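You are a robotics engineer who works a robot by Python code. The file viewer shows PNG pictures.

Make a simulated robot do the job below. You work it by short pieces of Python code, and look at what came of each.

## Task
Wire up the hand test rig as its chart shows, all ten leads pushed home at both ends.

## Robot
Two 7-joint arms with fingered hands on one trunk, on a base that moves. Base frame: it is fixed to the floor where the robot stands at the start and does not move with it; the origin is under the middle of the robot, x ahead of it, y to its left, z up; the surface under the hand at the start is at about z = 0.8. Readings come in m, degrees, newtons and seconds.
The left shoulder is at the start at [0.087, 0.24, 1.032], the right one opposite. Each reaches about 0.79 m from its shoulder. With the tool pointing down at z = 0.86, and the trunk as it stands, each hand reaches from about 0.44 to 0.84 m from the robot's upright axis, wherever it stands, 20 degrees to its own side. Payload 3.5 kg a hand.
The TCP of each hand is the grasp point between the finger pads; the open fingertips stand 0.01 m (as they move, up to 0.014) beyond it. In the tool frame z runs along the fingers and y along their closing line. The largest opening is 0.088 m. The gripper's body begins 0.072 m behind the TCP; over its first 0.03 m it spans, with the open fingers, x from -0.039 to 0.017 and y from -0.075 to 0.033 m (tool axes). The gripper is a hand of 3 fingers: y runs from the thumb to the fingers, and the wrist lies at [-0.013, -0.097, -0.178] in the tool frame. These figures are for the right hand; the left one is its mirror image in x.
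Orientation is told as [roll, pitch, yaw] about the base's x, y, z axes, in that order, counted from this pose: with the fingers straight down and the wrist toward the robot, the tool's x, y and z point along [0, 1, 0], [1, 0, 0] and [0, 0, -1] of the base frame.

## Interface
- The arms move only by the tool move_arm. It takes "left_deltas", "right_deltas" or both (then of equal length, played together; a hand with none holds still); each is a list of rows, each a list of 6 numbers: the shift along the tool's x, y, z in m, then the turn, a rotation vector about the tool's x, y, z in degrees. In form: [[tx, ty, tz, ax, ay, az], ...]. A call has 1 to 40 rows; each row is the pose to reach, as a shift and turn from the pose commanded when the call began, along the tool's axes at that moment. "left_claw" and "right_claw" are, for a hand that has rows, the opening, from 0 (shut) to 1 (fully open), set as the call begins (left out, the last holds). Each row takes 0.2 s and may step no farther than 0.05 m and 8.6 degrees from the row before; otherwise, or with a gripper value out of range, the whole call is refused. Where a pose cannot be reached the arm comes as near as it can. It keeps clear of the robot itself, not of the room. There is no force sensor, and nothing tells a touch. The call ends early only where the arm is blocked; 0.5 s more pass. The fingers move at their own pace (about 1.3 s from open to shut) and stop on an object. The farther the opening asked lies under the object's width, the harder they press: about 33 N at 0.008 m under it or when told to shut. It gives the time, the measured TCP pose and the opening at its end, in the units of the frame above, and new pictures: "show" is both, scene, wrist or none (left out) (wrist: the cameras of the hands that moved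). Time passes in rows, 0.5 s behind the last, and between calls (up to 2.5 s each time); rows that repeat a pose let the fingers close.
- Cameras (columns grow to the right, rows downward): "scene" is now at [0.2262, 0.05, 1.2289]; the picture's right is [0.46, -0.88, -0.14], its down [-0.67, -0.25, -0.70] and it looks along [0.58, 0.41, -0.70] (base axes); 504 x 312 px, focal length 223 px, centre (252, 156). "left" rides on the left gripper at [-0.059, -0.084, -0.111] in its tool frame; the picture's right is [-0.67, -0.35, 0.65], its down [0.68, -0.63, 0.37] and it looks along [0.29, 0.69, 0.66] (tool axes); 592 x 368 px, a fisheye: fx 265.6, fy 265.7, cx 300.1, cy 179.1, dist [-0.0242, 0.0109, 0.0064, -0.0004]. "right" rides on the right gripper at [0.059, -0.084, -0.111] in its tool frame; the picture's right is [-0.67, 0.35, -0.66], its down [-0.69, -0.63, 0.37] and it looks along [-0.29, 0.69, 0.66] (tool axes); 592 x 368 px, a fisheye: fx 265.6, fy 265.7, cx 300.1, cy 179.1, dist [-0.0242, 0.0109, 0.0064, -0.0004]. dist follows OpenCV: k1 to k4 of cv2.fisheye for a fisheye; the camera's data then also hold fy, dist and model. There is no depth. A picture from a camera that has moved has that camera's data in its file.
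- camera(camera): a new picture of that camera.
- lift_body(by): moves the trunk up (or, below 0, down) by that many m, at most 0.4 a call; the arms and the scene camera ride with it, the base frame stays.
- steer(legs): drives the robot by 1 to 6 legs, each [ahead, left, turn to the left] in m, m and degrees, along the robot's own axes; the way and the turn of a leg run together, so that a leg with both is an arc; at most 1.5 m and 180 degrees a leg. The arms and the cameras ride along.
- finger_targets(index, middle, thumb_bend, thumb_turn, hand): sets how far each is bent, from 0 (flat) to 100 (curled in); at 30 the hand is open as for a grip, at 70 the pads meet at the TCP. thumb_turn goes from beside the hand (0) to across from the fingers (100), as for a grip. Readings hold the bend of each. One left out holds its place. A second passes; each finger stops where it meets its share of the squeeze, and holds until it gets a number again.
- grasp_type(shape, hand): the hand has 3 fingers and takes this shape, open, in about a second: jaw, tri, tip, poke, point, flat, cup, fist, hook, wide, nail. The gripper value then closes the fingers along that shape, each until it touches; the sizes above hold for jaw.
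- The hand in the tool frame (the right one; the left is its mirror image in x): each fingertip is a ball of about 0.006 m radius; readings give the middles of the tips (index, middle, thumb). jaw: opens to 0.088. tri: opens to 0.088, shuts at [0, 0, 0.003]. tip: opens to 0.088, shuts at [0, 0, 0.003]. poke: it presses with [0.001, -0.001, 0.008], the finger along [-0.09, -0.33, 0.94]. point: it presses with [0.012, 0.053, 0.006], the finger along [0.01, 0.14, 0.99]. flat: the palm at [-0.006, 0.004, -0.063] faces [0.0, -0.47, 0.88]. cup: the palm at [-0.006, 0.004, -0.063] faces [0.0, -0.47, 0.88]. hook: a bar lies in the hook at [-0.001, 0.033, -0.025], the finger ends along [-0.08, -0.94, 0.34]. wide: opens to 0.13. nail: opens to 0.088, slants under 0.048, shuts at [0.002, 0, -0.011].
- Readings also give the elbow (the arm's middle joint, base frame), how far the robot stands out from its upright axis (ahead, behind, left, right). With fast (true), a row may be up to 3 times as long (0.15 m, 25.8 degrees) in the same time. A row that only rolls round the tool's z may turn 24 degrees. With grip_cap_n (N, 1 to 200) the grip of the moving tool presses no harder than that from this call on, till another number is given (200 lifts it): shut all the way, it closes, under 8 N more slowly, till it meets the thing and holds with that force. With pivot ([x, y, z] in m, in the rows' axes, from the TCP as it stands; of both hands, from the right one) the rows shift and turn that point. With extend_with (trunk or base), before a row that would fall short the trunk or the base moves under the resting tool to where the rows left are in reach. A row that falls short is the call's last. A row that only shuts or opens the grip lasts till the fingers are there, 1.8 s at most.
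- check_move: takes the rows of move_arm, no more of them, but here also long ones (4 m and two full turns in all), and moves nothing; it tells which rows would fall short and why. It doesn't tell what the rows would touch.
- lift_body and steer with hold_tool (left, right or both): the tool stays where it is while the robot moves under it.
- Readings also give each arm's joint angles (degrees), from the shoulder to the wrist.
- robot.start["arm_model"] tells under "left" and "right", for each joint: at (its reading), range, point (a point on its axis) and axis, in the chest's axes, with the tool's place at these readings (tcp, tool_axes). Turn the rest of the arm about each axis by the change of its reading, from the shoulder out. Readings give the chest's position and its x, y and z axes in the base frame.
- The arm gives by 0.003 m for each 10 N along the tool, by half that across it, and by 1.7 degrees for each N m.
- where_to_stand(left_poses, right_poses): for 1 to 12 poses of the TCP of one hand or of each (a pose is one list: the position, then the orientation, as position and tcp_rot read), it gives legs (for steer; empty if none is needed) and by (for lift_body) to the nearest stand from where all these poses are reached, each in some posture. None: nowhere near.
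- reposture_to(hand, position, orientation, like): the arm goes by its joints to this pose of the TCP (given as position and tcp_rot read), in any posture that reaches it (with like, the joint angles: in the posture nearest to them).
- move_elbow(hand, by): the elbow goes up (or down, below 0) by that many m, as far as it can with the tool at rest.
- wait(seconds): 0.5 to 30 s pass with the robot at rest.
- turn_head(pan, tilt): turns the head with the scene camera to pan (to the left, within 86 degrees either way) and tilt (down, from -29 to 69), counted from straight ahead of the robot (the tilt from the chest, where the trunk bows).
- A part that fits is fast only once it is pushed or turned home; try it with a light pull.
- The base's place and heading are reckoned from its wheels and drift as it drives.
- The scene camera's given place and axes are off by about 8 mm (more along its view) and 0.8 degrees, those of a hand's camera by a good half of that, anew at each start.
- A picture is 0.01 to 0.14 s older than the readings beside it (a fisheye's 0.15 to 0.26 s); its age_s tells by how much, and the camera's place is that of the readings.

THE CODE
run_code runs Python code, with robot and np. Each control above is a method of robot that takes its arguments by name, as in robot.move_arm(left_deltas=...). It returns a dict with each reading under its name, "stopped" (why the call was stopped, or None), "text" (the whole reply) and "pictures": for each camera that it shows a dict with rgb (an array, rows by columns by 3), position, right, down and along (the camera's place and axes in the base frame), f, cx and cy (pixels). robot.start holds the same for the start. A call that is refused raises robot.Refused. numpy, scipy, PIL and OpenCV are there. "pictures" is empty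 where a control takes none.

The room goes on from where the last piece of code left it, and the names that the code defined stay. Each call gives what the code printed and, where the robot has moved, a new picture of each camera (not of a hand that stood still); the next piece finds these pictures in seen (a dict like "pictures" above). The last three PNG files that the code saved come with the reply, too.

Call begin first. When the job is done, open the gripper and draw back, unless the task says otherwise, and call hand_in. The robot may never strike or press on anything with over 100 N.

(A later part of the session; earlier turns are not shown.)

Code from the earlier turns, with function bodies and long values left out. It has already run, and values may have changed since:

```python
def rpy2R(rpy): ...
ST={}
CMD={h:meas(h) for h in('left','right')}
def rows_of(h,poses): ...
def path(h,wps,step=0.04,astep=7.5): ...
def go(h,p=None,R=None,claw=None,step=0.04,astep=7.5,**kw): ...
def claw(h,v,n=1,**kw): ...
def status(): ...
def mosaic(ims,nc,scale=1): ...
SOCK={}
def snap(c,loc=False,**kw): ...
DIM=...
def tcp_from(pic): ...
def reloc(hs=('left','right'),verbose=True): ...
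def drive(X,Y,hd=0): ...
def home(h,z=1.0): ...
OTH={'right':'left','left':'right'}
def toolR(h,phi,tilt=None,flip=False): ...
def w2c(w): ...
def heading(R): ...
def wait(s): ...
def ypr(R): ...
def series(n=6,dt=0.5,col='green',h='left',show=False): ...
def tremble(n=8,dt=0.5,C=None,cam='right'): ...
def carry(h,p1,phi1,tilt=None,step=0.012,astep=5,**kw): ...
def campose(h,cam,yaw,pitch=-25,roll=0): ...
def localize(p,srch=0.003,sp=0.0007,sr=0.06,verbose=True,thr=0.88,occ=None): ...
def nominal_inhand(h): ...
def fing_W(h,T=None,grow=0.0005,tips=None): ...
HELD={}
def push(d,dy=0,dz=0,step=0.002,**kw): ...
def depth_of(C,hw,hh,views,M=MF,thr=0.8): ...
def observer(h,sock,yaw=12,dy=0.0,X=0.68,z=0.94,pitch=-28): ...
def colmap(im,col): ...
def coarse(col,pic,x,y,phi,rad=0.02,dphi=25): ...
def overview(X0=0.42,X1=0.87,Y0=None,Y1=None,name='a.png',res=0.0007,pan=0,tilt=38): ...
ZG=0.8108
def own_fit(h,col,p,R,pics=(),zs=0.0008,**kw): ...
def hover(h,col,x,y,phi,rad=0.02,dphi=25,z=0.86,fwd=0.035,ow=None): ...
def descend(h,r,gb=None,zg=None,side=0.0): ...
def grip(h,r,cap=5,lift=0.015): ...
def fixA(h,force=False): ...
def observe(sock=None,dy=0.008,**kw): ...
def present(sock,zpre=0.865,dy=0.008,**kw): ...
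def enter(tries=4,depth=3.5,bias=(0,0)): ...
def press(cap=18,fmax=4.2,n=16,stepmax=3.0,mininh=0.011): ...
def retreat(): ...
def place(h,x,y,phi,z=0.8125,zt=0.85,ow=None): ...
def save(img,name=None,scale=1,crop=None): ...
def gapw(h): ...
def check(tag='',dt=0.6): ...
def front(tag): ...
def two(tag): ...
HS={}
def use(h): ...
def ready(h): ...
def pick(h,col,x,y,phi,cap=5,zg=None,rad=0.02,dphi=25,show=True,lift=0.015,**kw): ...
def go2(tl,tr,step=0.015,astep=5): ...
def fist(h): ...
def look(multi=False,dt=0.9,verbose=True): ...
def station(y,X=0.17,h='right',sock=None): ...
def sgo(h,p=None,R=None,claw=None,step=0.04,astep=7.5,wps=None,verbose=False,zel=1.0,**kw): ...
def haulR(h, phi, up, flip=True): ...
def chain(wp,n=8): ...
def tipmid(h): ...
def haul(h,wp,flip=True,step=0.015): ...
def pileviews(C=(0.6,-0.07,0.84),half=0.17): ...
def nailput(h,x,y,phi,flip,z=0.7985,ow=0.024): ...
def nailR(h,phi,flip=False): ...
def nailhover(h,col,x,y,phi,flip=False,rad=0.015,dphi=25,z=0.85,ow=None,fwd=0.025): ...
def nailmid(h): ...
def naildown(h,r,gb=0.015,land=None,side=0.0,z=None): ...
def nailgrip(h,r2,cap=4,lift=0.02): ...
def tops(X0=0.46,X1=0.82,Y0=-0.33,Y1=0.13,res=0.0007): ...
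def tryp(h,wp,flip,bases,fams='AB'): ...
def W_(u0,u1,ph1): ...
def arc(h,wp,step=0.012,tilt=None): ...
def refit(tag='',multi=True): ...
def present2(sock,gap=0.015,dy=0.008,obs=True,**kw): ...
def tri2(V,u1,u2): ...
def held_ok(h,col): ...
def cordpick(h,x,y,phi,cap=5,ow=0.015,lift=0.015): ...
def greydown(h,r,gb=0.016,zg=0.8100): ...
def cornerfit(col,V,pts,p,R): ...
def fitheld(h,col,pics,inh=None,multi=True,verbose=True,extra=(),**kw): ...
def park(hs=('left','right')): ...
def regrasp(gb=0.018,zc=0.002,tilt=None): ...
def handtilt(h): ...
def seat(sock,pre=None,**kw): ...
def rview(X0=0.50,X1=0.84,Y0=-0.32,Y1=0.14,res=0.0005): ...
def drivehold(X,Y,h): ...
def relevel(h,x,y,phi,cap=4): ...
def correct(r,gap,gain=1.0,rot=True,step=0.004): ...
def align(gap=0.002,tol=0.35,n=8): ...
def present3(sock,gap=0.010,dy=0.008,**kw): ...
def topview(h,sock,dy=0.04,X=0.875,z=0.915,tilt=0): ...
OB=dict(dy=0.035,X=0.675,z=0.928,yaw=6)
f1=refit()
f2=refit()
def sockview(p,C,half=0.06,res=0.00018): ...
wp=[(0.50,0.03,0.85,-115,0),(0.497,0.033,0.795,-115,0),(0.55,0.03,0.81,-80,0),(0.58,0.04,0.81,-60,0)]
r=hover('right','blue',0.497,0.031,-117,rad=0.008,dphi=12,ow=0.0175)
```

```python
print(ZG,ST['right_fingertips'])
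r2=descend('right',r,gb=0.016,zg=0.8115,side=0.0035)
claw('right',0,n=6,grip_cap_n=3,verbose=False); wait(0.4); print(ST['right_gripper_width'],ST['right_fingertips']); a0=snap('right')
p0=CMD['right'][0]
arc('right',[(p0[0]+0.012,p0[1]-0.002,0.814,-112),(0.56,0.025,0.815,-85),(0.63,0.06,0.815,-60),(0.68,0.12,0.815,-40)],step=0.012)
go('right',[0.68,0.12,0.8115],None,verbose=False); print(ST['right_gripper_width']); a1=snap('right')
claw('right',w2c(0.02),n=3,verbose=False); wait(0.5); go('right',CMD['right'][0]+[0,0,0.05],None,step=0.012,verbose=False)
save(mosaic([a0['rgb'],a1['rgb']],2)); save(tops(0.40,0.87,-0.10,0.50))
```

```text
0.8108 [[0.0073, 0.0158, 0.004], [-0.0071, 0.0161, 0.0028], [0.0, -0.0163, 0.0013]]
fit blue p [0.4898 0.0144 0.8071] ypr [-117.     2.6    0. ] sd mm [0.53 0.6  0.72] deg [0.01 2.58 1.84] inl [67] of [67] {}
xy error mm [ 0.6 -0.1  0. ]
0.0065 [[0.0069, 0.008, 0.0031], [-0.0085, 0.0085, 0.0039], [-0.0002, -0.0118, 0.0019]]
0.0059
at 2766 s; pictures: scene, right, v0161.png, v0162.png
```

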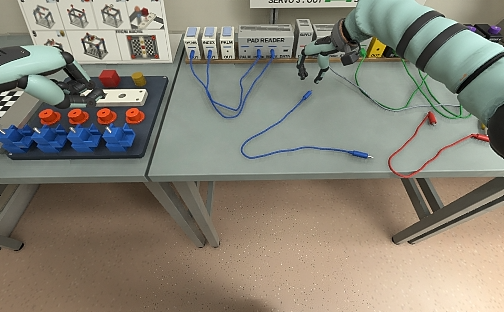

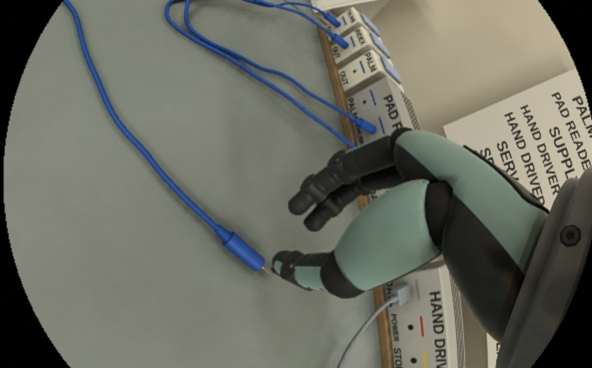

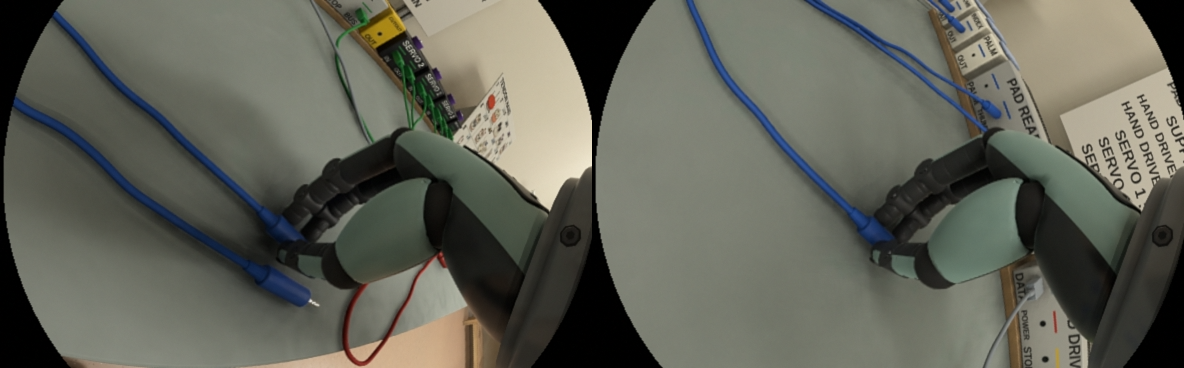

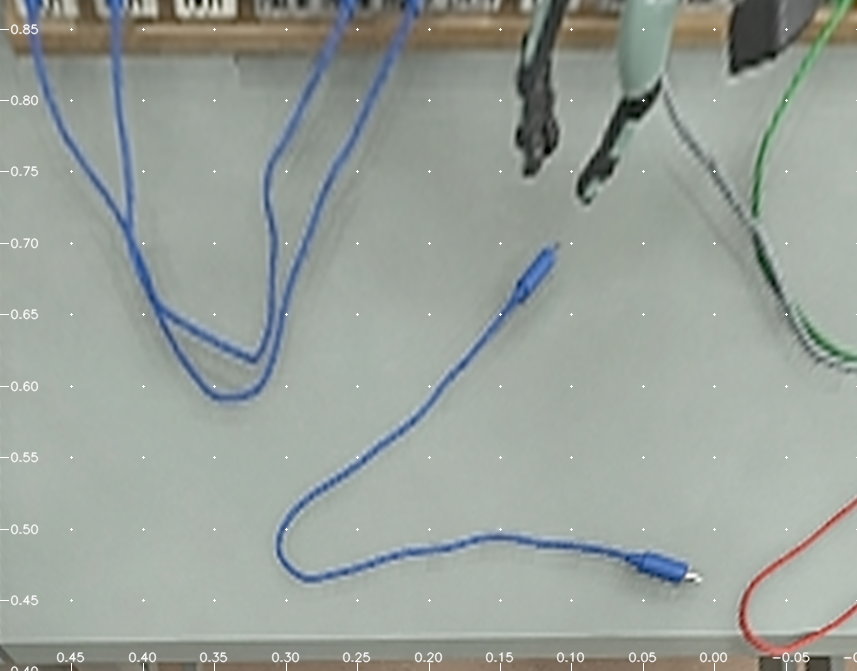

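```python
sgo('right',[0.50,0.03,0.90],toolR('right',-100))
r=hover('right','blue',0.472,0.031,-105,rad=0.012,dphi=20,ow=0.02)
r2=descend('right',r,gb=0.016,zg=0.8112)
claw('right',0,n=6,grip_cap_n=3,verbose=False); wait(0.4); print(ST['right_gripper_width'])
p0=CMD['right'][0]
arc('right',[(p0[0]+0.012,p0[1]-0.002,0.814,-100),(0.55,0.0,0.815,-85),(0.62,0.01,0.815,-62),(0.66,0.03,0.815,-50)],step=0.012)
go('right',[0.66,0.03,0.8115],None,verbose=False); print(ST['right_gripper_width'])
claw('right',w2c(0.02),n=3,verbose=False); wait(0.5); go('right',CMD['right'][0]+[0,0,0.05],None,step=0.012,verbose=False)
park(('right',)); save(tops(0.40,0.87,-0.15,0.50))
```

```text
fit blue p [0.4686 0.0163 0.8071] ypr [-108.2    0.7    0. ] sd mm [0.29 0.2  0.58] deg [0.01 1.85 1.01] inl [115] of [115] {}
coarse score 0.85
fit blue p [0.4685 0.0158 0.8067] ypr [-107.6    1.5    0. ] sd mm [0.52 0.45 0.68] deg [0.01 2.34 1.74] inl [80] of [82] {}
xy error mm [ 0.3 -1.1  0. ]
0.0075
0.0075
at 2788 s; pictures: scene, right, v0163.png
```

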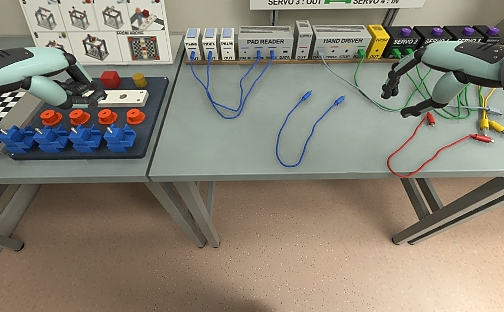

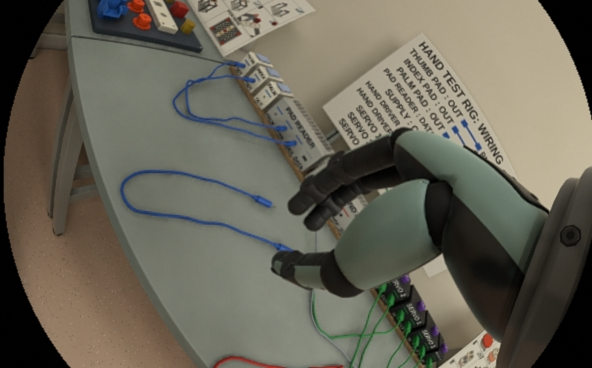

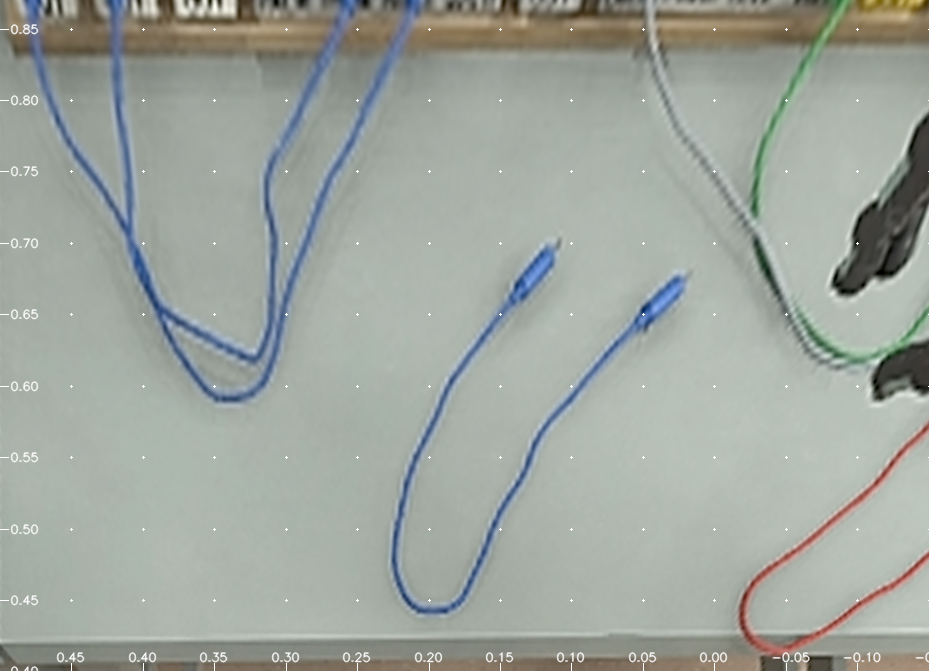

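```python
station(0.36,X=0.16,h='right')
sgo('right',[0.70,0.11,0.91],nailR('right',-40))
r=nailhover('right','blue',0.68,0.122,-40)
print(r['p'],ypr(r['R']),r['ninl']); assert r['ninl'][0]>70
r2=naildown('right',r,gb=0.022); f=nailgrip('right',r2,cap=4)
haul('right',[(0.70,0.16,0.85,-25,0),(0.745,0.27,0.865,5,0),(0.785,0.42,0.87,20,0)],flip=False,step=0.012); f1=refit()
haul('right',[(0.775,0.37,0.86,5,0),(0.78,0.348,0.84,-3,0)],flip=False,step=0.012); f2=refit()
save(mosaic(f['ims']+f1['ims']+f2['ims'],2))
```

```text
loc right 1144 n 36 / 37 face 18 med 0.08 d mm [1.7 1.9 1.4] deg [0.   0.06 0.09] sd [0.08 0.16 0.13]
reloc: base [ 0.1529  0.3558 -0.6782] -> [ 0.1545  0.3569 -0.5878]
fit blue p [0.6918 0.108  0.8069] ypr [-40.4   0.    0. ] sd mm [0.29 0.21 0.64] deg [0.01 2.24 1.12] inl [114] of [114] {}
score 0.88
[0.6918 0.108  0.8069] [-40.4078   0.0084   0.    ] [114]
fit blue p [0.6921 0.1091 0.8072] ypr [-38.6   2.5   0. ] sd mm [0.46 0.46 0.7 ] deg [0.01 2.27 1.58] inl [57] of [57] {}
xy err [-1.5 -0.6  0. ]
down [0.6772 0.1225 0.7948] [[0.0021, 0.0177, -0.0115], [-0.0086, -0.0031, -0.0396], [0.0015, -0.0167, -0.0126]]
w 0.0077 [[0.0032, 0.0094, -0.0106], [-0.0077, -0.0027, -0.0459], [0.0017, -0.0122, -0.0124]] centre [ -4.7  -2.  -12.8] [-38.5   1.7  -0.1] [51] [51]
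NOT REACHABLE right right hand would fall short: row 28 (row 28: the arm is stretched; short by 0.008 m and 1.0 degrees; the last pose is in reach with the trunk moved by -0.05 m; with extend_with the robot looks for a place from which the rows are in reach)
Traceback (most recent call last):
  File "code269", line 6, in <module>
    haul('right',[(0.70,0.16,0.85,-25,0),(0.745,0.27,0.865,5,0),(0.785,0.42,0.87,20,0)],flip=False,step=0.012); f1=refit()
    ~~~~^^^^^^^^^^^^^^^^^^^^^^^^^^^^^^^^^^^^^^^^^^^^^^^^^^^^^^^^^^^^^^^^^^^^^^^^^^^^^^^^^^^^^^^^^^^^^^^^^^^^^^
  File "code124", line 4, in haul
    sgo(h,wps=[(np.array(w[:3]),haulR(h,w[3],w[4],flip)) for w in wp],step=step,astep=5)
    ~~~^^^^^^^^^^^^^^^^^^^^^^^^^^^^^^^^^^^^^^^^^^^^^^^^^^^^^^^^^^^^^^^^^^^^^^^^^^^^^^^^^
  File "code117", line 12, in sgo
    print('NOT REACHABLE',h,t.split('\n')[0]); raise RuntimeError('unreachable')
                                               ^^^^^^^^^^^^^^^^^^^^^^^^^^^^^^^^^
RuntimeError: unreachable
at 2808 s; pictures: scene, right, left
```

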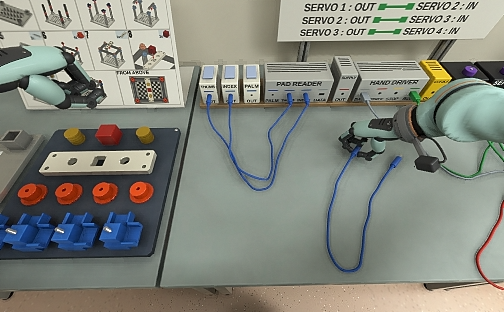

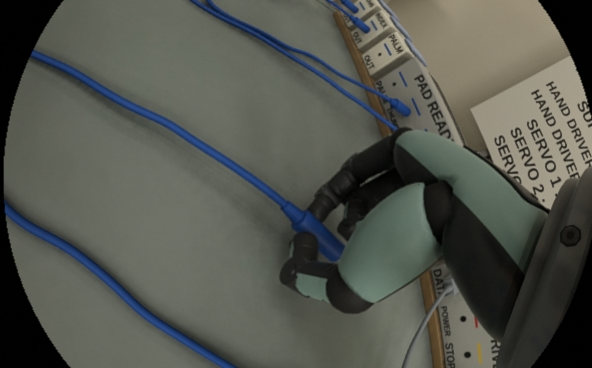

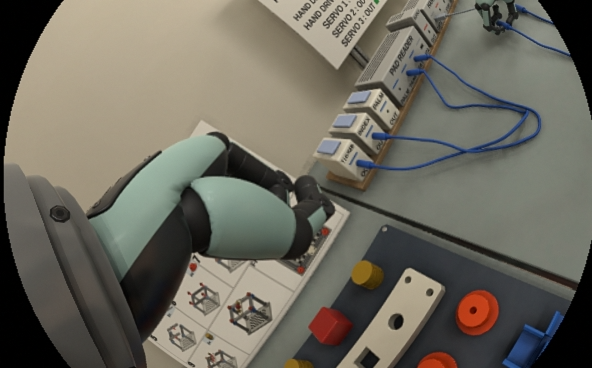

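```python
haul('right',[(0.70,0.16,0.85,-25,0),(0.745,0.27,0.865,0,0),(0.785,0.405,0.87,5,0)],flip=False,step=0.012); f1=refit()
haul('right',[(0.775,0.37,0.86,0,0),(0.78,0.348,0.84,-3,0)],flip=False,step=0.012); f2=refit()
save(mosaic(f1['ims']+f2['ims'],2)); status()
```

```text
w 0.0085 [[0.0033, 0.0098, -0.0106], [-0.0077, -0.0027, -0.0459], [0.0017, -0.0122, -0.0124]] [105.1, 24.1, -71.3, 45.7, 142.2, -82.1, -34.1]
 w 0.0085 centre [ -4.3  -1.8 -14.1] axis [-0.99  0.14 -0.02] ypr [13.3 -1.7 -0.3] [37] [48]
w 0.008 [[0.0033, 0.0098, -0.0106], [-0.0077, -0.0027, -0.0459], [0.0017, -0.0122, -0.0124]] [98.8, 37.3, -72.8, 64.5, 134.2, -71.3, -27.1]
 w 0.008 centre [ -4.   -2.5 -14.3] axis [-0.99  0.15  0.04] ypr [ 5.5  2.  -0.3] [50] [50]
left [0.6354 0.5753 0.9989] [  0.  -14.9 -25.4] cmderr [-0.9  0.8  0.4] w 0.0808 fist q [118.9, 107.0, -84.2, 138.6, 93.7, -54.3, 60.0] elb [0.332 0.869 1.142]
right [0.7784 0.3502 0.8406] [-0.1  0.3 86.9] cmderr [-1.6  2.2  0.6] w 0.008 nail q [98.8, 37.3, -72.8, 64.5, 134.2, -71.3, -27.1] elb [0.569 0.06  1.032]
base [ 0.1545  0.3569 -0.5878] chest [0.2141 0.3571 1.0381] t 2822.3
at 2822 s; pictures: scene, right, v0164.png
```

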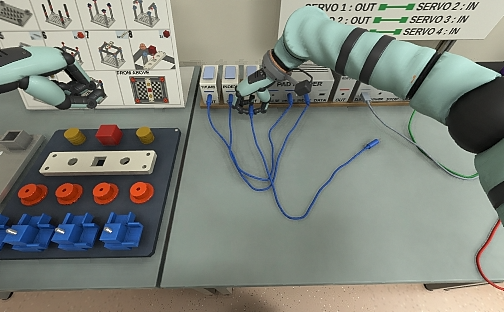

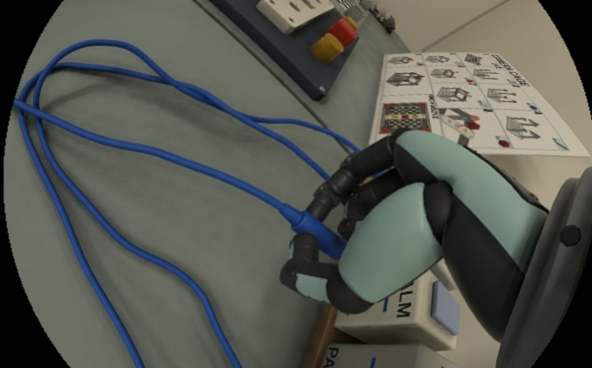

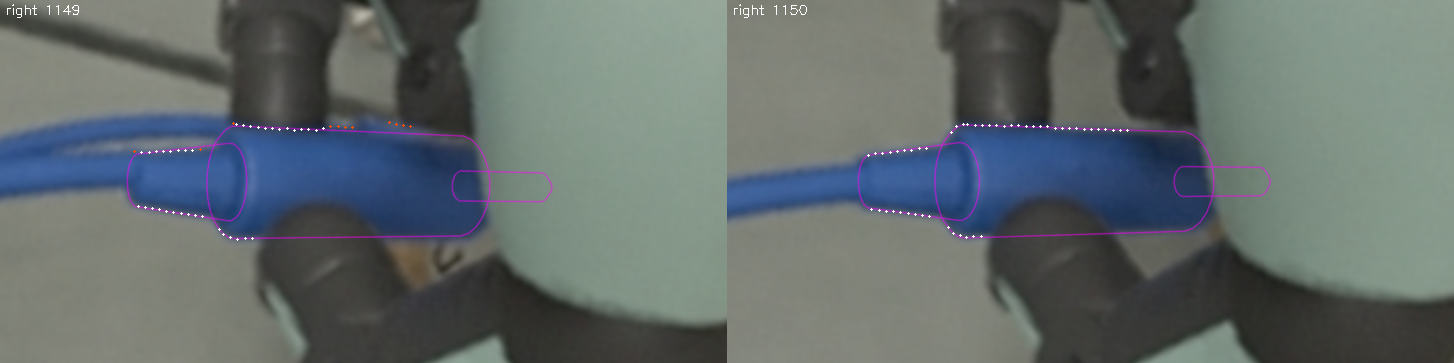

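```python
def reach_ok(h,sock):
    t=robot.check_move(**{h+'_deltas':rows_of(h,path(h,[(SOCK[sock]+[-0.006,0,0.008],toolR(h,0,7))],0.04,7))})['text']; print(t[:90]); return t.startswith('every')
def deepen(target=5.3,n=4):
    h=HELD['h']
    for k in range(n):
        r=HELD['r']
        if r['e'][0]>=target: break
        if abs(r['inh'][0][0])<0.012: print('slid'); break
        if k==1: claw(h,0,n=2,grip_cap_n=6,verbose=False)
        yw,pt,_=ypr(r['R']); lev=(0.85-r['T'][0][0])*1e3
        push(2.5 if abs(pt)<3.5 else 1.0,np.clip(np.radians(yw)*lev*0.6,-1,1),np.clip(-np.radians(pt)*lev*0.7,-1.5,1.5))
if not reach_ok('right','palm'): drivehold(0.17,0.36,'right')
r=present3('palm',**OB)
correct(r,0.004); r=look(); print(handtilt('right'))
ok=enter(tries=2,depth=4.0,bias=(0,0.5)); print(ok,handtilt('right'))
if ok: deepen()
save(mosaic(HELD['r']['ims'],2))
```

```text
every row is in reach
right fingertips at the last pose, as now bent (base frame): [[0.638
hand turn [ 0.  -2.  -8.6]
tip [-9.87  0.07  0.63] ypr [-6.8 -6.   0.2] gap 22.7 inh [-20.3  -0.4 -13.2] hand-cmd [-1.3  1.9 -0.2] inl [53, 41] [53, 65] loc 2 10 w 0.0082
tip [-1.09 -1.2   1.36] ypr [-0.6 -2.6 -0.2] gap 14.1 inh [-20.2  -0.6 -14.1] hand-cmd [ 1.8  1.2 -0.1] inl [53, 43] [53, 60] loc 2 11 w 0.0082
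-3.000009730741093
tip [-3.2   0.66 -0.76] ypr [-0.5 -2.6 -0.2] gap 16.2 inh [-20.1  -0.7 -14.2] hand-cmd [ 0.7  1.9 -1.1] inl [53, 46] [53, 62] loc 1 12 w 0.0082
tip [-1.01 -0.15 -0.16] ypr [-0.4 -2.4 -0.2] gap 14.0 inh [-20.   -0.9 -14.4] hand-cmd [ 1.8  1.8 -1.1] inl [53, 45] [53, 63] loc 1 12 w 0.0082
tip [ 3.04 -0.19  0.99] ypr [-0.4 -1.1 -0.2] gap 10.0 inh [-19.1  -0.6 -13.5] hand-cmd [0.8 1.3 0.5] inl [54, 40] [54, 56] loc 2 11 w 0.0082
True -3.000009730741093
tip [ 3.64 -0.21  0.83] ypr [ 0.2 -2.8 -0.2] gap 9.3 inh [-16.4  -0.2 -12.9] hand-cmd [1.6 0.8 0.1] inl [58, 48] [58, 55] loc 2 13 w 0.0084
tip [5.58 0.11 1.23] ypr [ 2.4 -0.9 -0.4] gap 7.4 inh [-16.3   0.3 -11.9] hand-cmd [ 1.2 -0.   1. ] inl [54, 42] [55, 43] loc 3 16 w 0.0074
at 2839 s; pictures: scene, right, left, v0165.png
```

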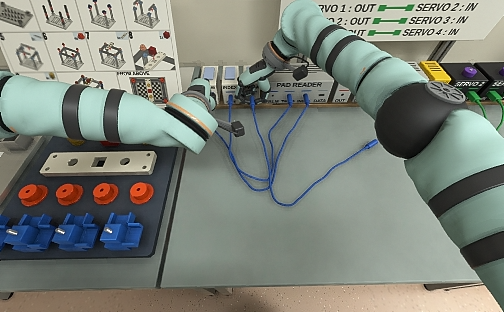

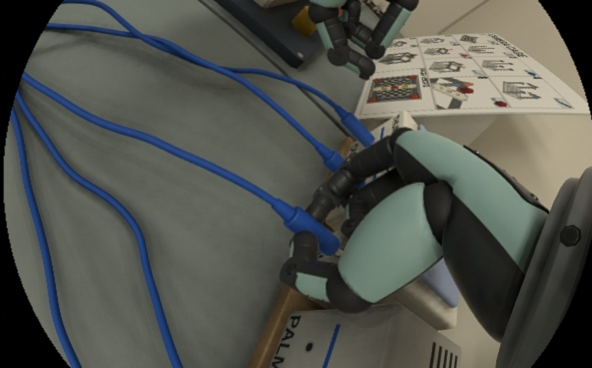

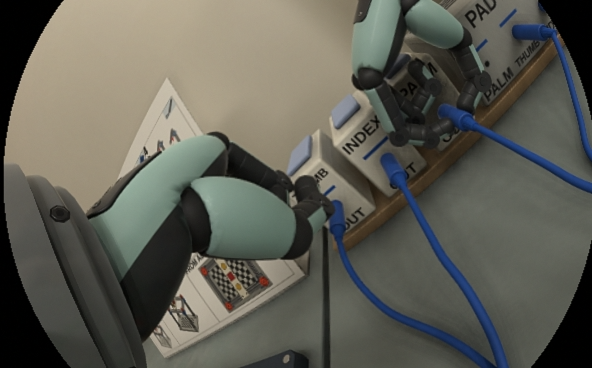

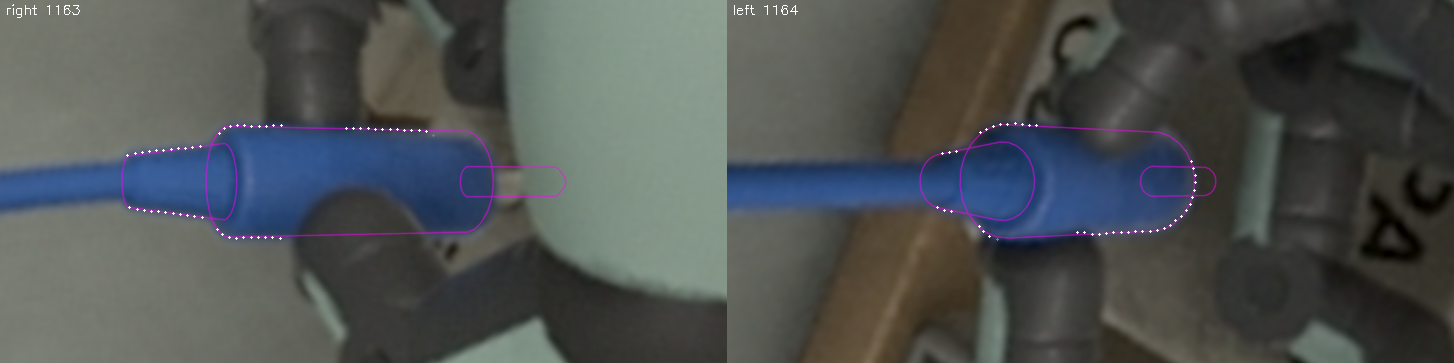

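```python
r=regrasp(gb=0.020,zc=0.002,tilt=7)
if r['e'][0]>3.5 and np.abs(r['e'][1:]).max()<2:
    g=press(cap=16,fmax=4.2); print('gap',g)
save(mosaic(HELD['r']['ims'],2))
```

```text
tip [ 5.77 -0.16  0.66] ypr [ 2.1 -2.1 -0.3] gap 7.2 inh [-20.    0.8   4. ] hand-cmd [ 0.5  0.6 -0.9] inl [71, 69] [73, 76] loc 6 17 w 0.0236
grip point err [-0.1  0.2  0.2]
tip [5.69 0.07 0.97] ypr [ 3.3 -2.6 -0.4] gap 7.3 inh [-19.7   0.4   3.2] hand-cmd [ 0.8  0.9 -1.4] inl [54, 46] [54, 56] loc 4 18 w 0.0082
tip [5.71 0.09 0.84] ypr [ 3.6 -2.6 -0.4] gap 7.2 inh [-19.3   0.7   3.4] hand-cmd [ 1.2  0.7 -1.3] inl [54, 38] [55, 41] loc 6 18 w 0.0047
tip [6.81 0.09 0.88] ypr [ 1.  -1.6 -0.4] gap 6.2 inh [-18.6   0.    3.9] hand-cmd [-0.1  1.2 -1.1] inl [52, 43] [52, 46] loc 6 20 w 0.0047
tip [8.24 0.03 0.84] ypr [-1.   0.2 -0.3] gap 4.8 inh [-18.4  -0.6   4.1] hand-cmd [-1.4  2.  -0.7] inl [53, 40] [53, 41] loc 5 21 w 0.0062
tip [12.21  0.01  0.85] ypr [ 0.6 -0.1 -0.4] gap 0.8 inh [-18.5  -0.2   4.2] hand-cmd [-0.6  1.4 -0.7] inl [55, 40] [55, 42] loc 6 21 w 0.0059
tip [12.22  0.06  0.87] ypr [ 0.7 -0.2 -0.3] gap 0.8 inh [-17.8  -0.    4.2] hand-cmd [-2.9  1.1 -0.6] inl [53, 42] [53, 44] loc 6 21 w 0.0059
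tip [12.47  0.06  0.78] ypr [ 0.4  0.  -0.2] gap 0.5 inh [-17.4  -0.1   4.5] hand-cmd [-3.5  1.2 -0.3] inl [54, 38] [54, 41] loc 6 20 w 0.0054
bottomed, gap 0.53 defl 4.1
tip [12.74 -0.16  0.44] ypr [ 0.6 -0.4 -0.2] gap 0.3 inh [-16.9   0.7   4.6] hand-cmd [ 0.5  0.1 -0.6] inl [75, 70] [77, 73] loc 7 23 w 0.021
gap 0.2573314404277216
at 2867 s; pictures: scene, right, v0166.png
```

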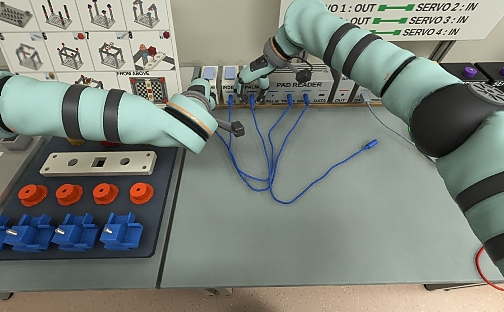

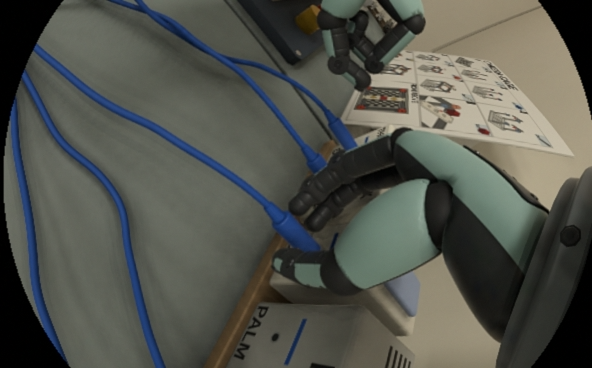

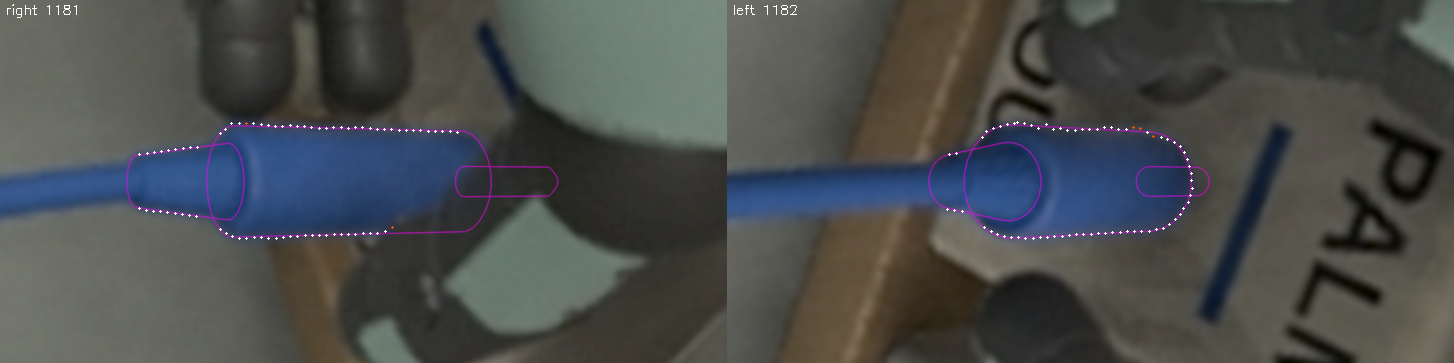

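```python
f=retreat(); HELD.clear(); HS.clear(); sgo('left',*home('left'))
sgo('right',[0.70,0.03,0.93],nailR('right',-50)); s=overview(X0=0.42,Y0=-0.10,Y1=0.52)
r=nailhover('right','blue',0.678,0.058,-55,rad=0.025,dphi=30)
print(r['p'],ypr(r['R']),r['ninl']); save(mosaic(r['ims'],1))
```

```text
SEATED palm [-0.04 -0.19  0.33] [ 0.8 -0.5 -0.2] [63, 69] [63, 73]
fit blue p [0.6864 0.0227 0.807 ] ypr [-45.   0.   0.] sd mm [4.  4.  1.5] deg [0.01 4.   8.  ] inl [0] of [0] {}
score 0.0
[0.6864 0.0227 0.807 ] [-45.   0.   0.] [0]
at 2879 s; pictures: scene, right, left, v0167.png, v0168.png
```

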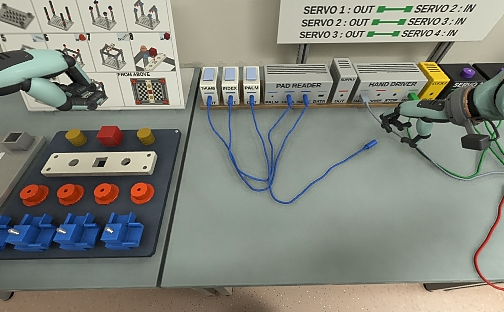

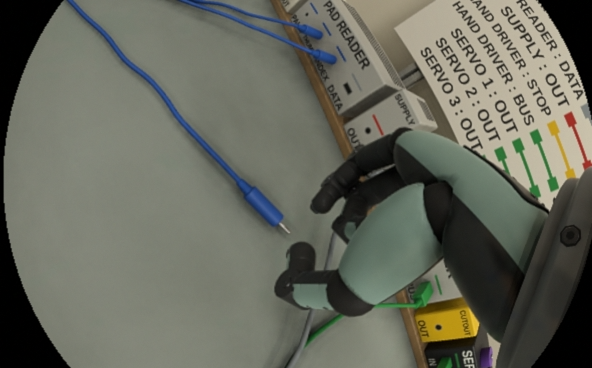

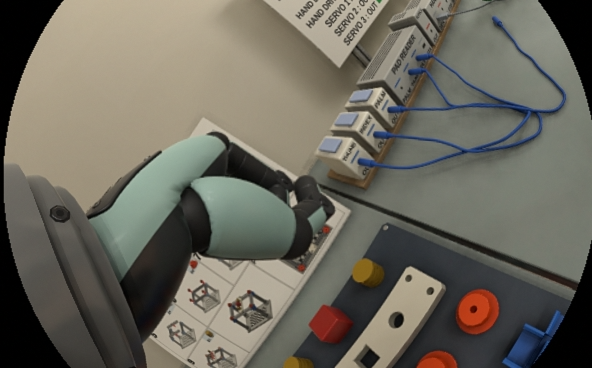

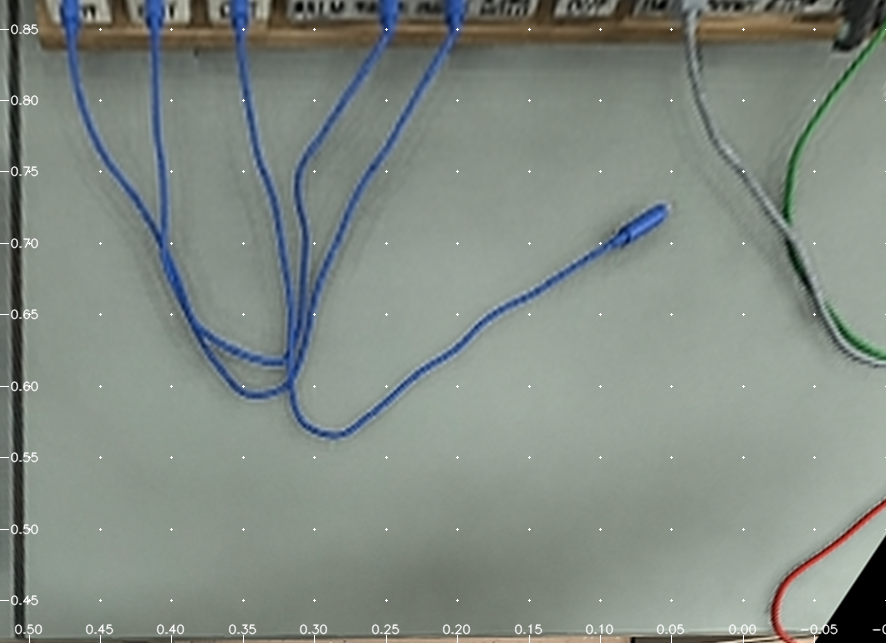

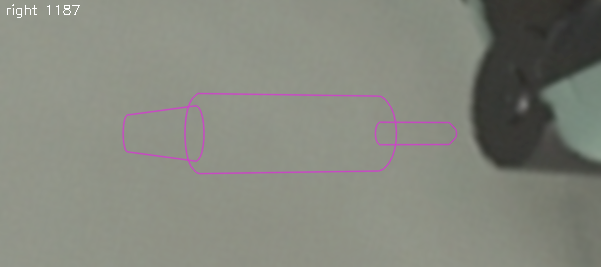

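```python
r=nailhover('right','blue',0.714,0.068,-60)
print(r['p'],ypr(r['R']),r['ninl']); assert r['ninl'][0]>70
r2=naildown('right',r,gb=0.022); f=nailgrip('right',r2,cap=4)
haul('right',[(0.725,0.10,0.85,-50,0),(0.765,0.18,0.875,-28,0),(0.795,0.29,0.875,-5,0),(0.795,0.292,0.845,-5,0)],flip=False,step=0.012); f1=refit()
save(mosaic(f['ims']+f1['ims'],2))
```

```text
fit blue p [0.7205 0.0519 0.8073] ypr [-58.2  -0.2   0. ] sd mm [0.34 0.14 0.64] deg [0.02 2.13 1.04] inl [113] of [114] {}
score 0.88
[0.7205 0.0519 0.8073] [-58.1673  -0.2135   0.0022] [113]
fit blue p [0.7209 0.0523 0.8074] ypr [-58.6  -1.3   0. ] sd mm [0.52 0.35 0.7 ] deg [0.01 2.26 1.61] inl [62] of [62] {}
xy err [-1.7 -0.7  0. ]
down [0.7105 0.0696 0.7946] [[0.0024, 0.0166, -0.0104], [-0.0073, -0.0026, -0.0387], [0.0011, -0.0176, -0.0118]]
w 0.0067 [[0.0036, 0.0073, -0.0096], [-0.0074, -0.0034, -0.0458], [0.0021, -0.0115, -0.0123]] centre [ -4.3  -2.1 -12.3] [-53.8   2.1  -0. ] [47] [47]
w 0.0067 [[0.0036, 0.0073, -0.0096], [-0.0074, -0.0034, -0.0458], [0.0021, -0.0115, -0.0123]] [93.1, 41.7, -63.4, 64.1, 131.7, -78.6, -26.9]
 w 0.0067 centre [ -4.1  -2.  -12.6] axis [-0.98  0.16  0.06] ypr [4. 3. 0.] [48] [48]
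at 2897 s; pictures: scene, right, v0169.png
```

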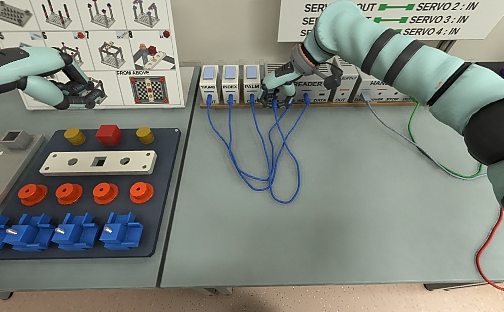

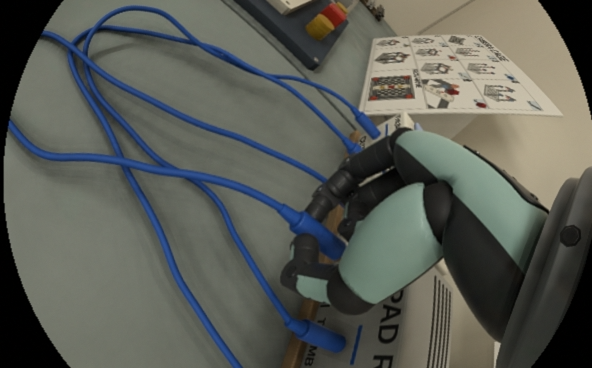

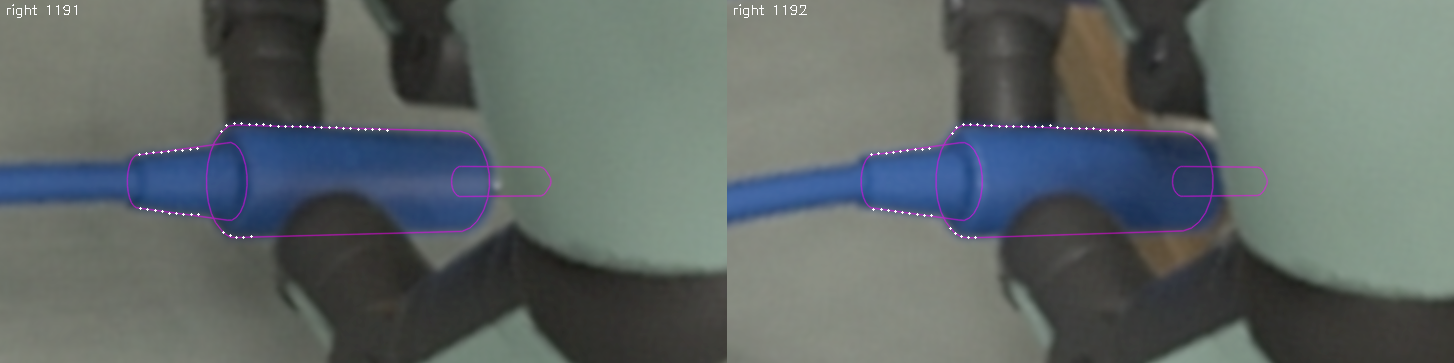

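```python
def present3(sock,gap=0.010,dy=0.008,back=0.008,**kw):
    h=HELD['h']; o=OTH[h]; HELD['sock']=sock; D=DIM[HELD['col']]; pi,Ri=HELD['inh']
    R=toolR(h,0,tilt=0); c=pi-Ri[:,0]*0.02
    p=SOCK[sock]-[gap+D['Lt']+0.02,0,0]-R@c
    fixA(o); sgo(h,wps=[(p+[-back,0,0.004],R),(p,R)],step=0.008,astep=5)
    observe(sock,dy,**kw); return look(multi=True)
r=present3('rPALM',back=0.004,**OB)
correct(r,0.005); r=look(); print(handtilt('right'))
ok=enter(tries=2,depth=4.0,bias=(0,0.5)); print(ok,handtilt('right'))
if ok: deepen()
save(mosaic(HELD['r']['ims'],2))
```

```text
tip [-8.8   3.43  1.28] ypr [ 3.8 -5.   0.1] gap 21.7 inh [-19.5  -0.5 -13.5] hand-cmd [ 0.9  0.3 -0.5] inl [52, 47] [52, 56] loc 2 10 w 0.0067
tip [-4.39  0.45  0.82] ypr [ 0.  -2.1  0.3] gap 17.4 inh [-19.4  -0.7 -13.7] hand-cmd [1.6 0.9 0.1] inl [52, 46] [52, 53] loc 2 10 w 0.0067
-3.0000081569122825
tip [-2.28  0.39 -0.03] ypr [-0.  -2.1  0.3] gap 15.3 inh [-19.6  -0.7 -13.6] hand-cmd [ 1.2  1.2 -0.1] inl [52, 43] [52, 52] loc 2 10 w 0.0067
tip [-2.86 -0.51  0.3 ] ypr [ 0.1 -2.   0.3] gap 15.9 inh [-19.7  -0.4 -13.4] hand-cmd [0.2 0.3 0.4] inl [52, 42] [52, 52] loc 2 12 w 0.0067
tip [-2.56 -0.59 -0.72] ypr [ 0.1 -2.   0.3] gap 15.5 inh [-19.6  -0.6 -13.5] hand-cmd [-0.2  0.  -0.5] inl [52, 43] [52, 52] loc 2 13 w 0.0067
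tip [-1.49  0.39  0.45] ypr [ 0.  -2.   0.3] gap 14.5 inh [-19.6  -0.7 -13.6] hand-cmd [0.3 0.7 0.1] inl [52, 40] [52, 52] loc 2 10 w 0.0067
tip [-1.53  0.42  0.46] ypr [ 0.1 -2.   0.3] gap 14.5 inh [-19.5  -0.7 -13.6] hand-cmd [0.8 1.  0.4] inl [52, 45] [52, 53] loc 2 10 w 0.0067
tip [-2.73  0.43 -0.38] ypr [ 0.  -2.   0.3] gap 15.7 inh [-19.8  -0.5 -13.4] hand-cmd [-0.2  1.1  0.1] inl [51, 43] [52, 51] loc 2 10 w 0.0067
tip [-1.83 -0.48 -0.17] ypr [ 0.3 -2.   0.2] gap 14.8 inh [-19.7  -0.4 -13.5] hand-cmd [ 0.1  0.3 -0.1] inl [52, 44] [52, 53] loc 2 12 w 0.0067
tip [-1.63  0.44 -1.14] ypr [ 0.2 -1.9  0.3] gap 14.6 inh [-19.7  -0.6 -13.5] hand-cmd [ 0.4  1.1 -1.1] inl [52, 43] [52, 53] loc 2 10 w 0.0067
tip [ 3.33 -0.03  1.05] ypr [ 0.9 -1.8  0.4] gap 9.7 inh [-18.4  -0.3 -13.3] hand-cmd [0.1 0.3 0.1] inl [56, 35] [56, 47] loc 2 10 w 0.0065
True -3.0000081569122825
tip [5.85 0.08 1.09] ypr [ 0.  -0.1  0.3] gap 7.2 inh [-18.9  -0.6 -12.8] hand-cmd [-0.4  0.7  0.5] inl [54, 32] [54, 42] loc 2 12 w 0.0065
at 2918 s; pictures: scene, right, left, v0170.png
```

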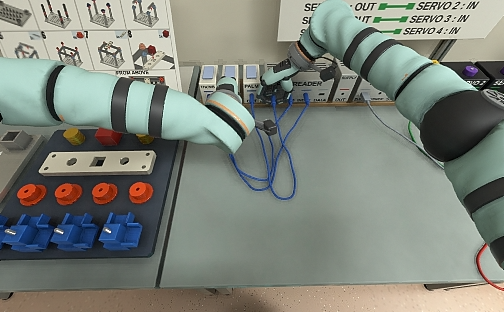

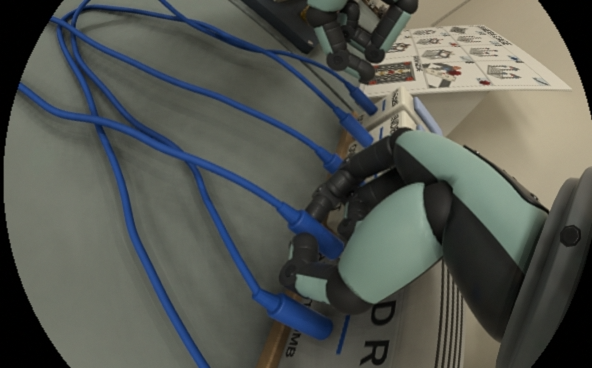

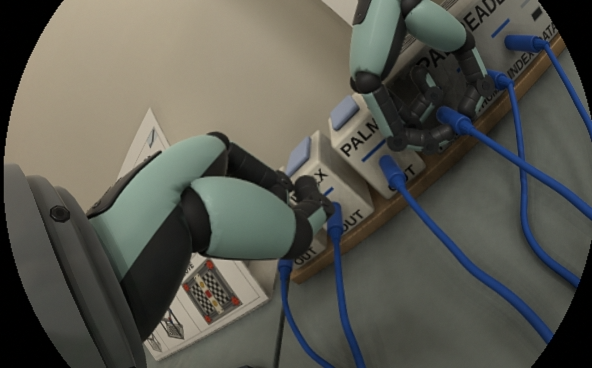

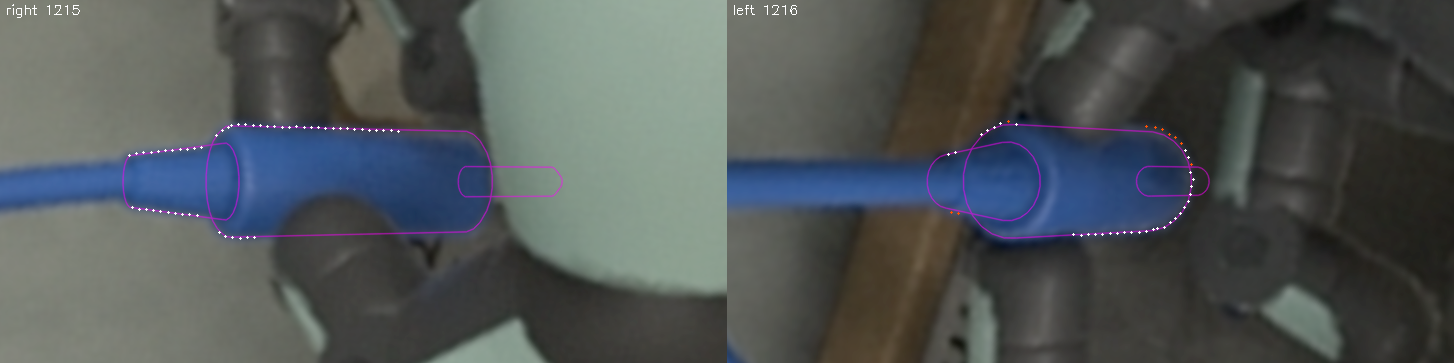

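```python
r=regrasp(gb=0.020,zc=0.002,tilt=6)
if r['e'][0]>3.5 and np.abs(r['e'][1:]).max()<2:
    g=press(cap=16,fmax=4.2); print('gap',g)
save(mosaic(HELD['r']['ims'],2))
```

```text
tip [ 5.6  -0.03  0.96] ypr [-0.  -4.   0.3] gap 7.4 inh [-20.1  -0.5   5.6] hand-cmd [ 0.6 -0.4  0.6] inl [70, 71] [73, 73] loc 6 15 w 0.0229
grip point err [-0.1 -0.5  2.8]
tip [5.62 0.04 0.95] ypr [ 0.  -4.   0.2] gap 7.4 inh [-20.8  -0.4   2.9] hand-cmd [-0.1 -0.1  0.1] inl [70, 72] [73, 73] loc 5 14 w 0.0229
grip point err [-0.8 -0.3  0.2]
tip [5.39 0.11 1.27] ypr [ 0.5 -4.7  0.1] gap 7.6 inh [-20.6  -0.3   2.6] hand-cmd [-0.1 -0.2 -0. ] inl [54, 47] [55, 66] loc 4 14 w 0.0072
tip [5.54 0.05 1.16] ypr [ 0.  -4.5  0.1] gap 7.4 inh [-20.7  -0.3   2.8] hand-cmd [-0.1 -0.2  0. ] inl [52, 39] [52, 49] loc 6 14 w 0.0056
tip [5.7  0.07 1.38] ypr [-2.2 -4.6  0.3] gap 7.2 inh [-19.5  -1.    2.7] hand-cmd [-1.7  1.  -0.4] inl [52, 45] [53, 54] loc 6 15 w 0.0053
tip [7.49 0.03 1.14] ypr [-1.7 -1.5  0.2] gap 5.5 inh [-19.2  -0.7   3.9] hand-cmd [-2.8  1.   0.6] inl [53, 37] [53, 46] loc 7 15 w 0.0051
tip [11.98  0.03  1.  ] ypr [-0.3 -0.7  0.2] gap 1.0 inh [-19.2  -0.2   4.2] hand-cmd [-1.4  0.5  0.6] inl [51, 38] [51, 43] loc 6 14 w 0.005
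tip [12.44  0.08  1.  ] ypr [ 0.1 -1.   0.3] gap 0.6 inh [-18.7  -0.1   4. ] hand-cmd [-3.3  0.4  0.3] inl [54, 36] [54, 43] loc 7 15 w 0.0052
tip [12.41  0.05  1.04] ypr [ 0.1 -1.   0.3] gap 0.6 inh [-17.9  -0.1   4. ] hand-cmd [-3.8  0.4  0.3] inl [54, 38] [54, 45] loc 8 16 w 0.0052
bottomed, gap 0.58 defl 3.6
tip [12.8  -0.06  0.57] ypr [ 0.2 -0.2  0.2] gap 0.2 inh [-16.6   0.8   4.4] hand-cmd [ 0.7 -0.6  0.5] inl [73, 51] [82, 69] loc 5 17 w 0.0207
gap 0.2020493894718811
at 2946 s; pictures: scene, right, v0171.png
```

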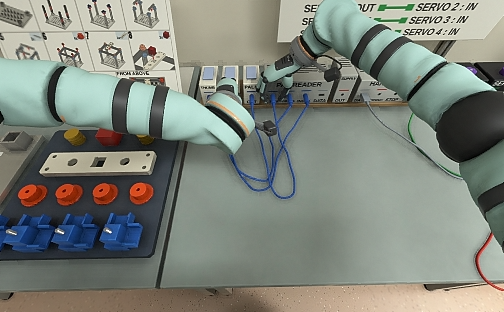

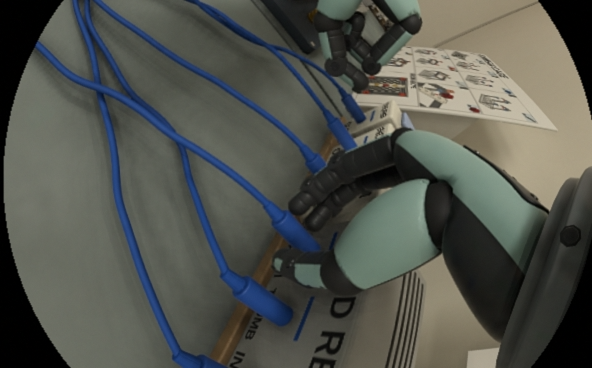

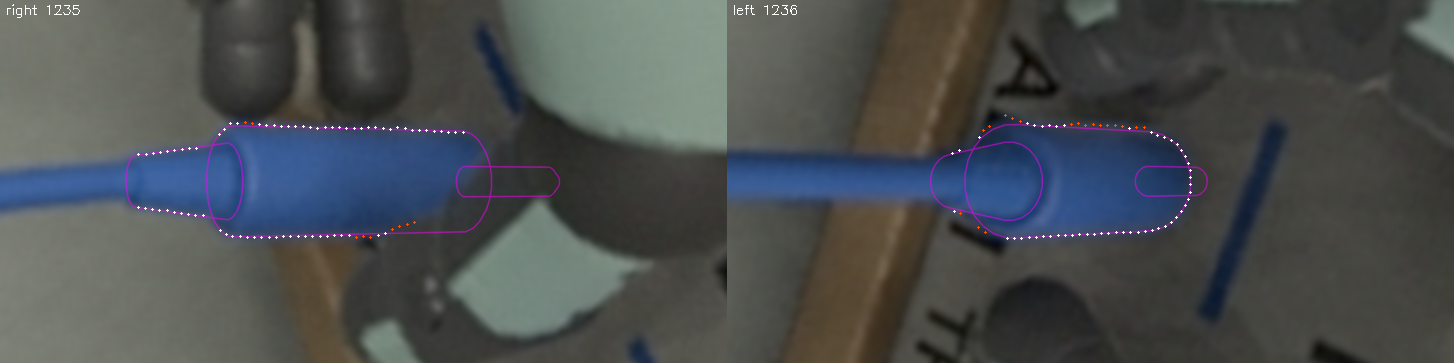

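```python
f=retreat(); HELD.clear(); HS.clear(); park()
station(-0.05,X=0.12,h='left'); park(('left',)); s=overview(X0=0.38,Y0=-0.52,Y1=0.32)
wp=[(0.58,-0.185,0.85,175,0),(0.58,-0.185,0.81,175,0),(0.58,-0.17,0.85,190,0),(0.62,0.0,0.85,260,0),(0.68,0.10,0.81,300,0)]
tryp('left',wp,True,[(0.12,-0.05)],fams='A')
```

```text
SEATED rPALM [-0.11  0.02  0.36] [ 0.2 -0.2  0.2] [62, 62] [62, 71]
loc left 1239 n 62 / 62 face 23 med 0.09 d mm [-0.8 -3.9 -1.1] deg [ 0.05 -0.01 -0.08] sd [0.05 0.13 0.11]
reloc: base [ 0.1207 -0.0388 -0.5878] -> [ 0.1199 -0.042  -0.6651]
left flip True (0.12, -0.05) [('A', 1.02, 0.0, 1), ('A', 1.1, 0.0, 1), ('A', 1.18, 0.0, 1)]
at 2962 s; pictures: scene, right, left, v0172.png
```

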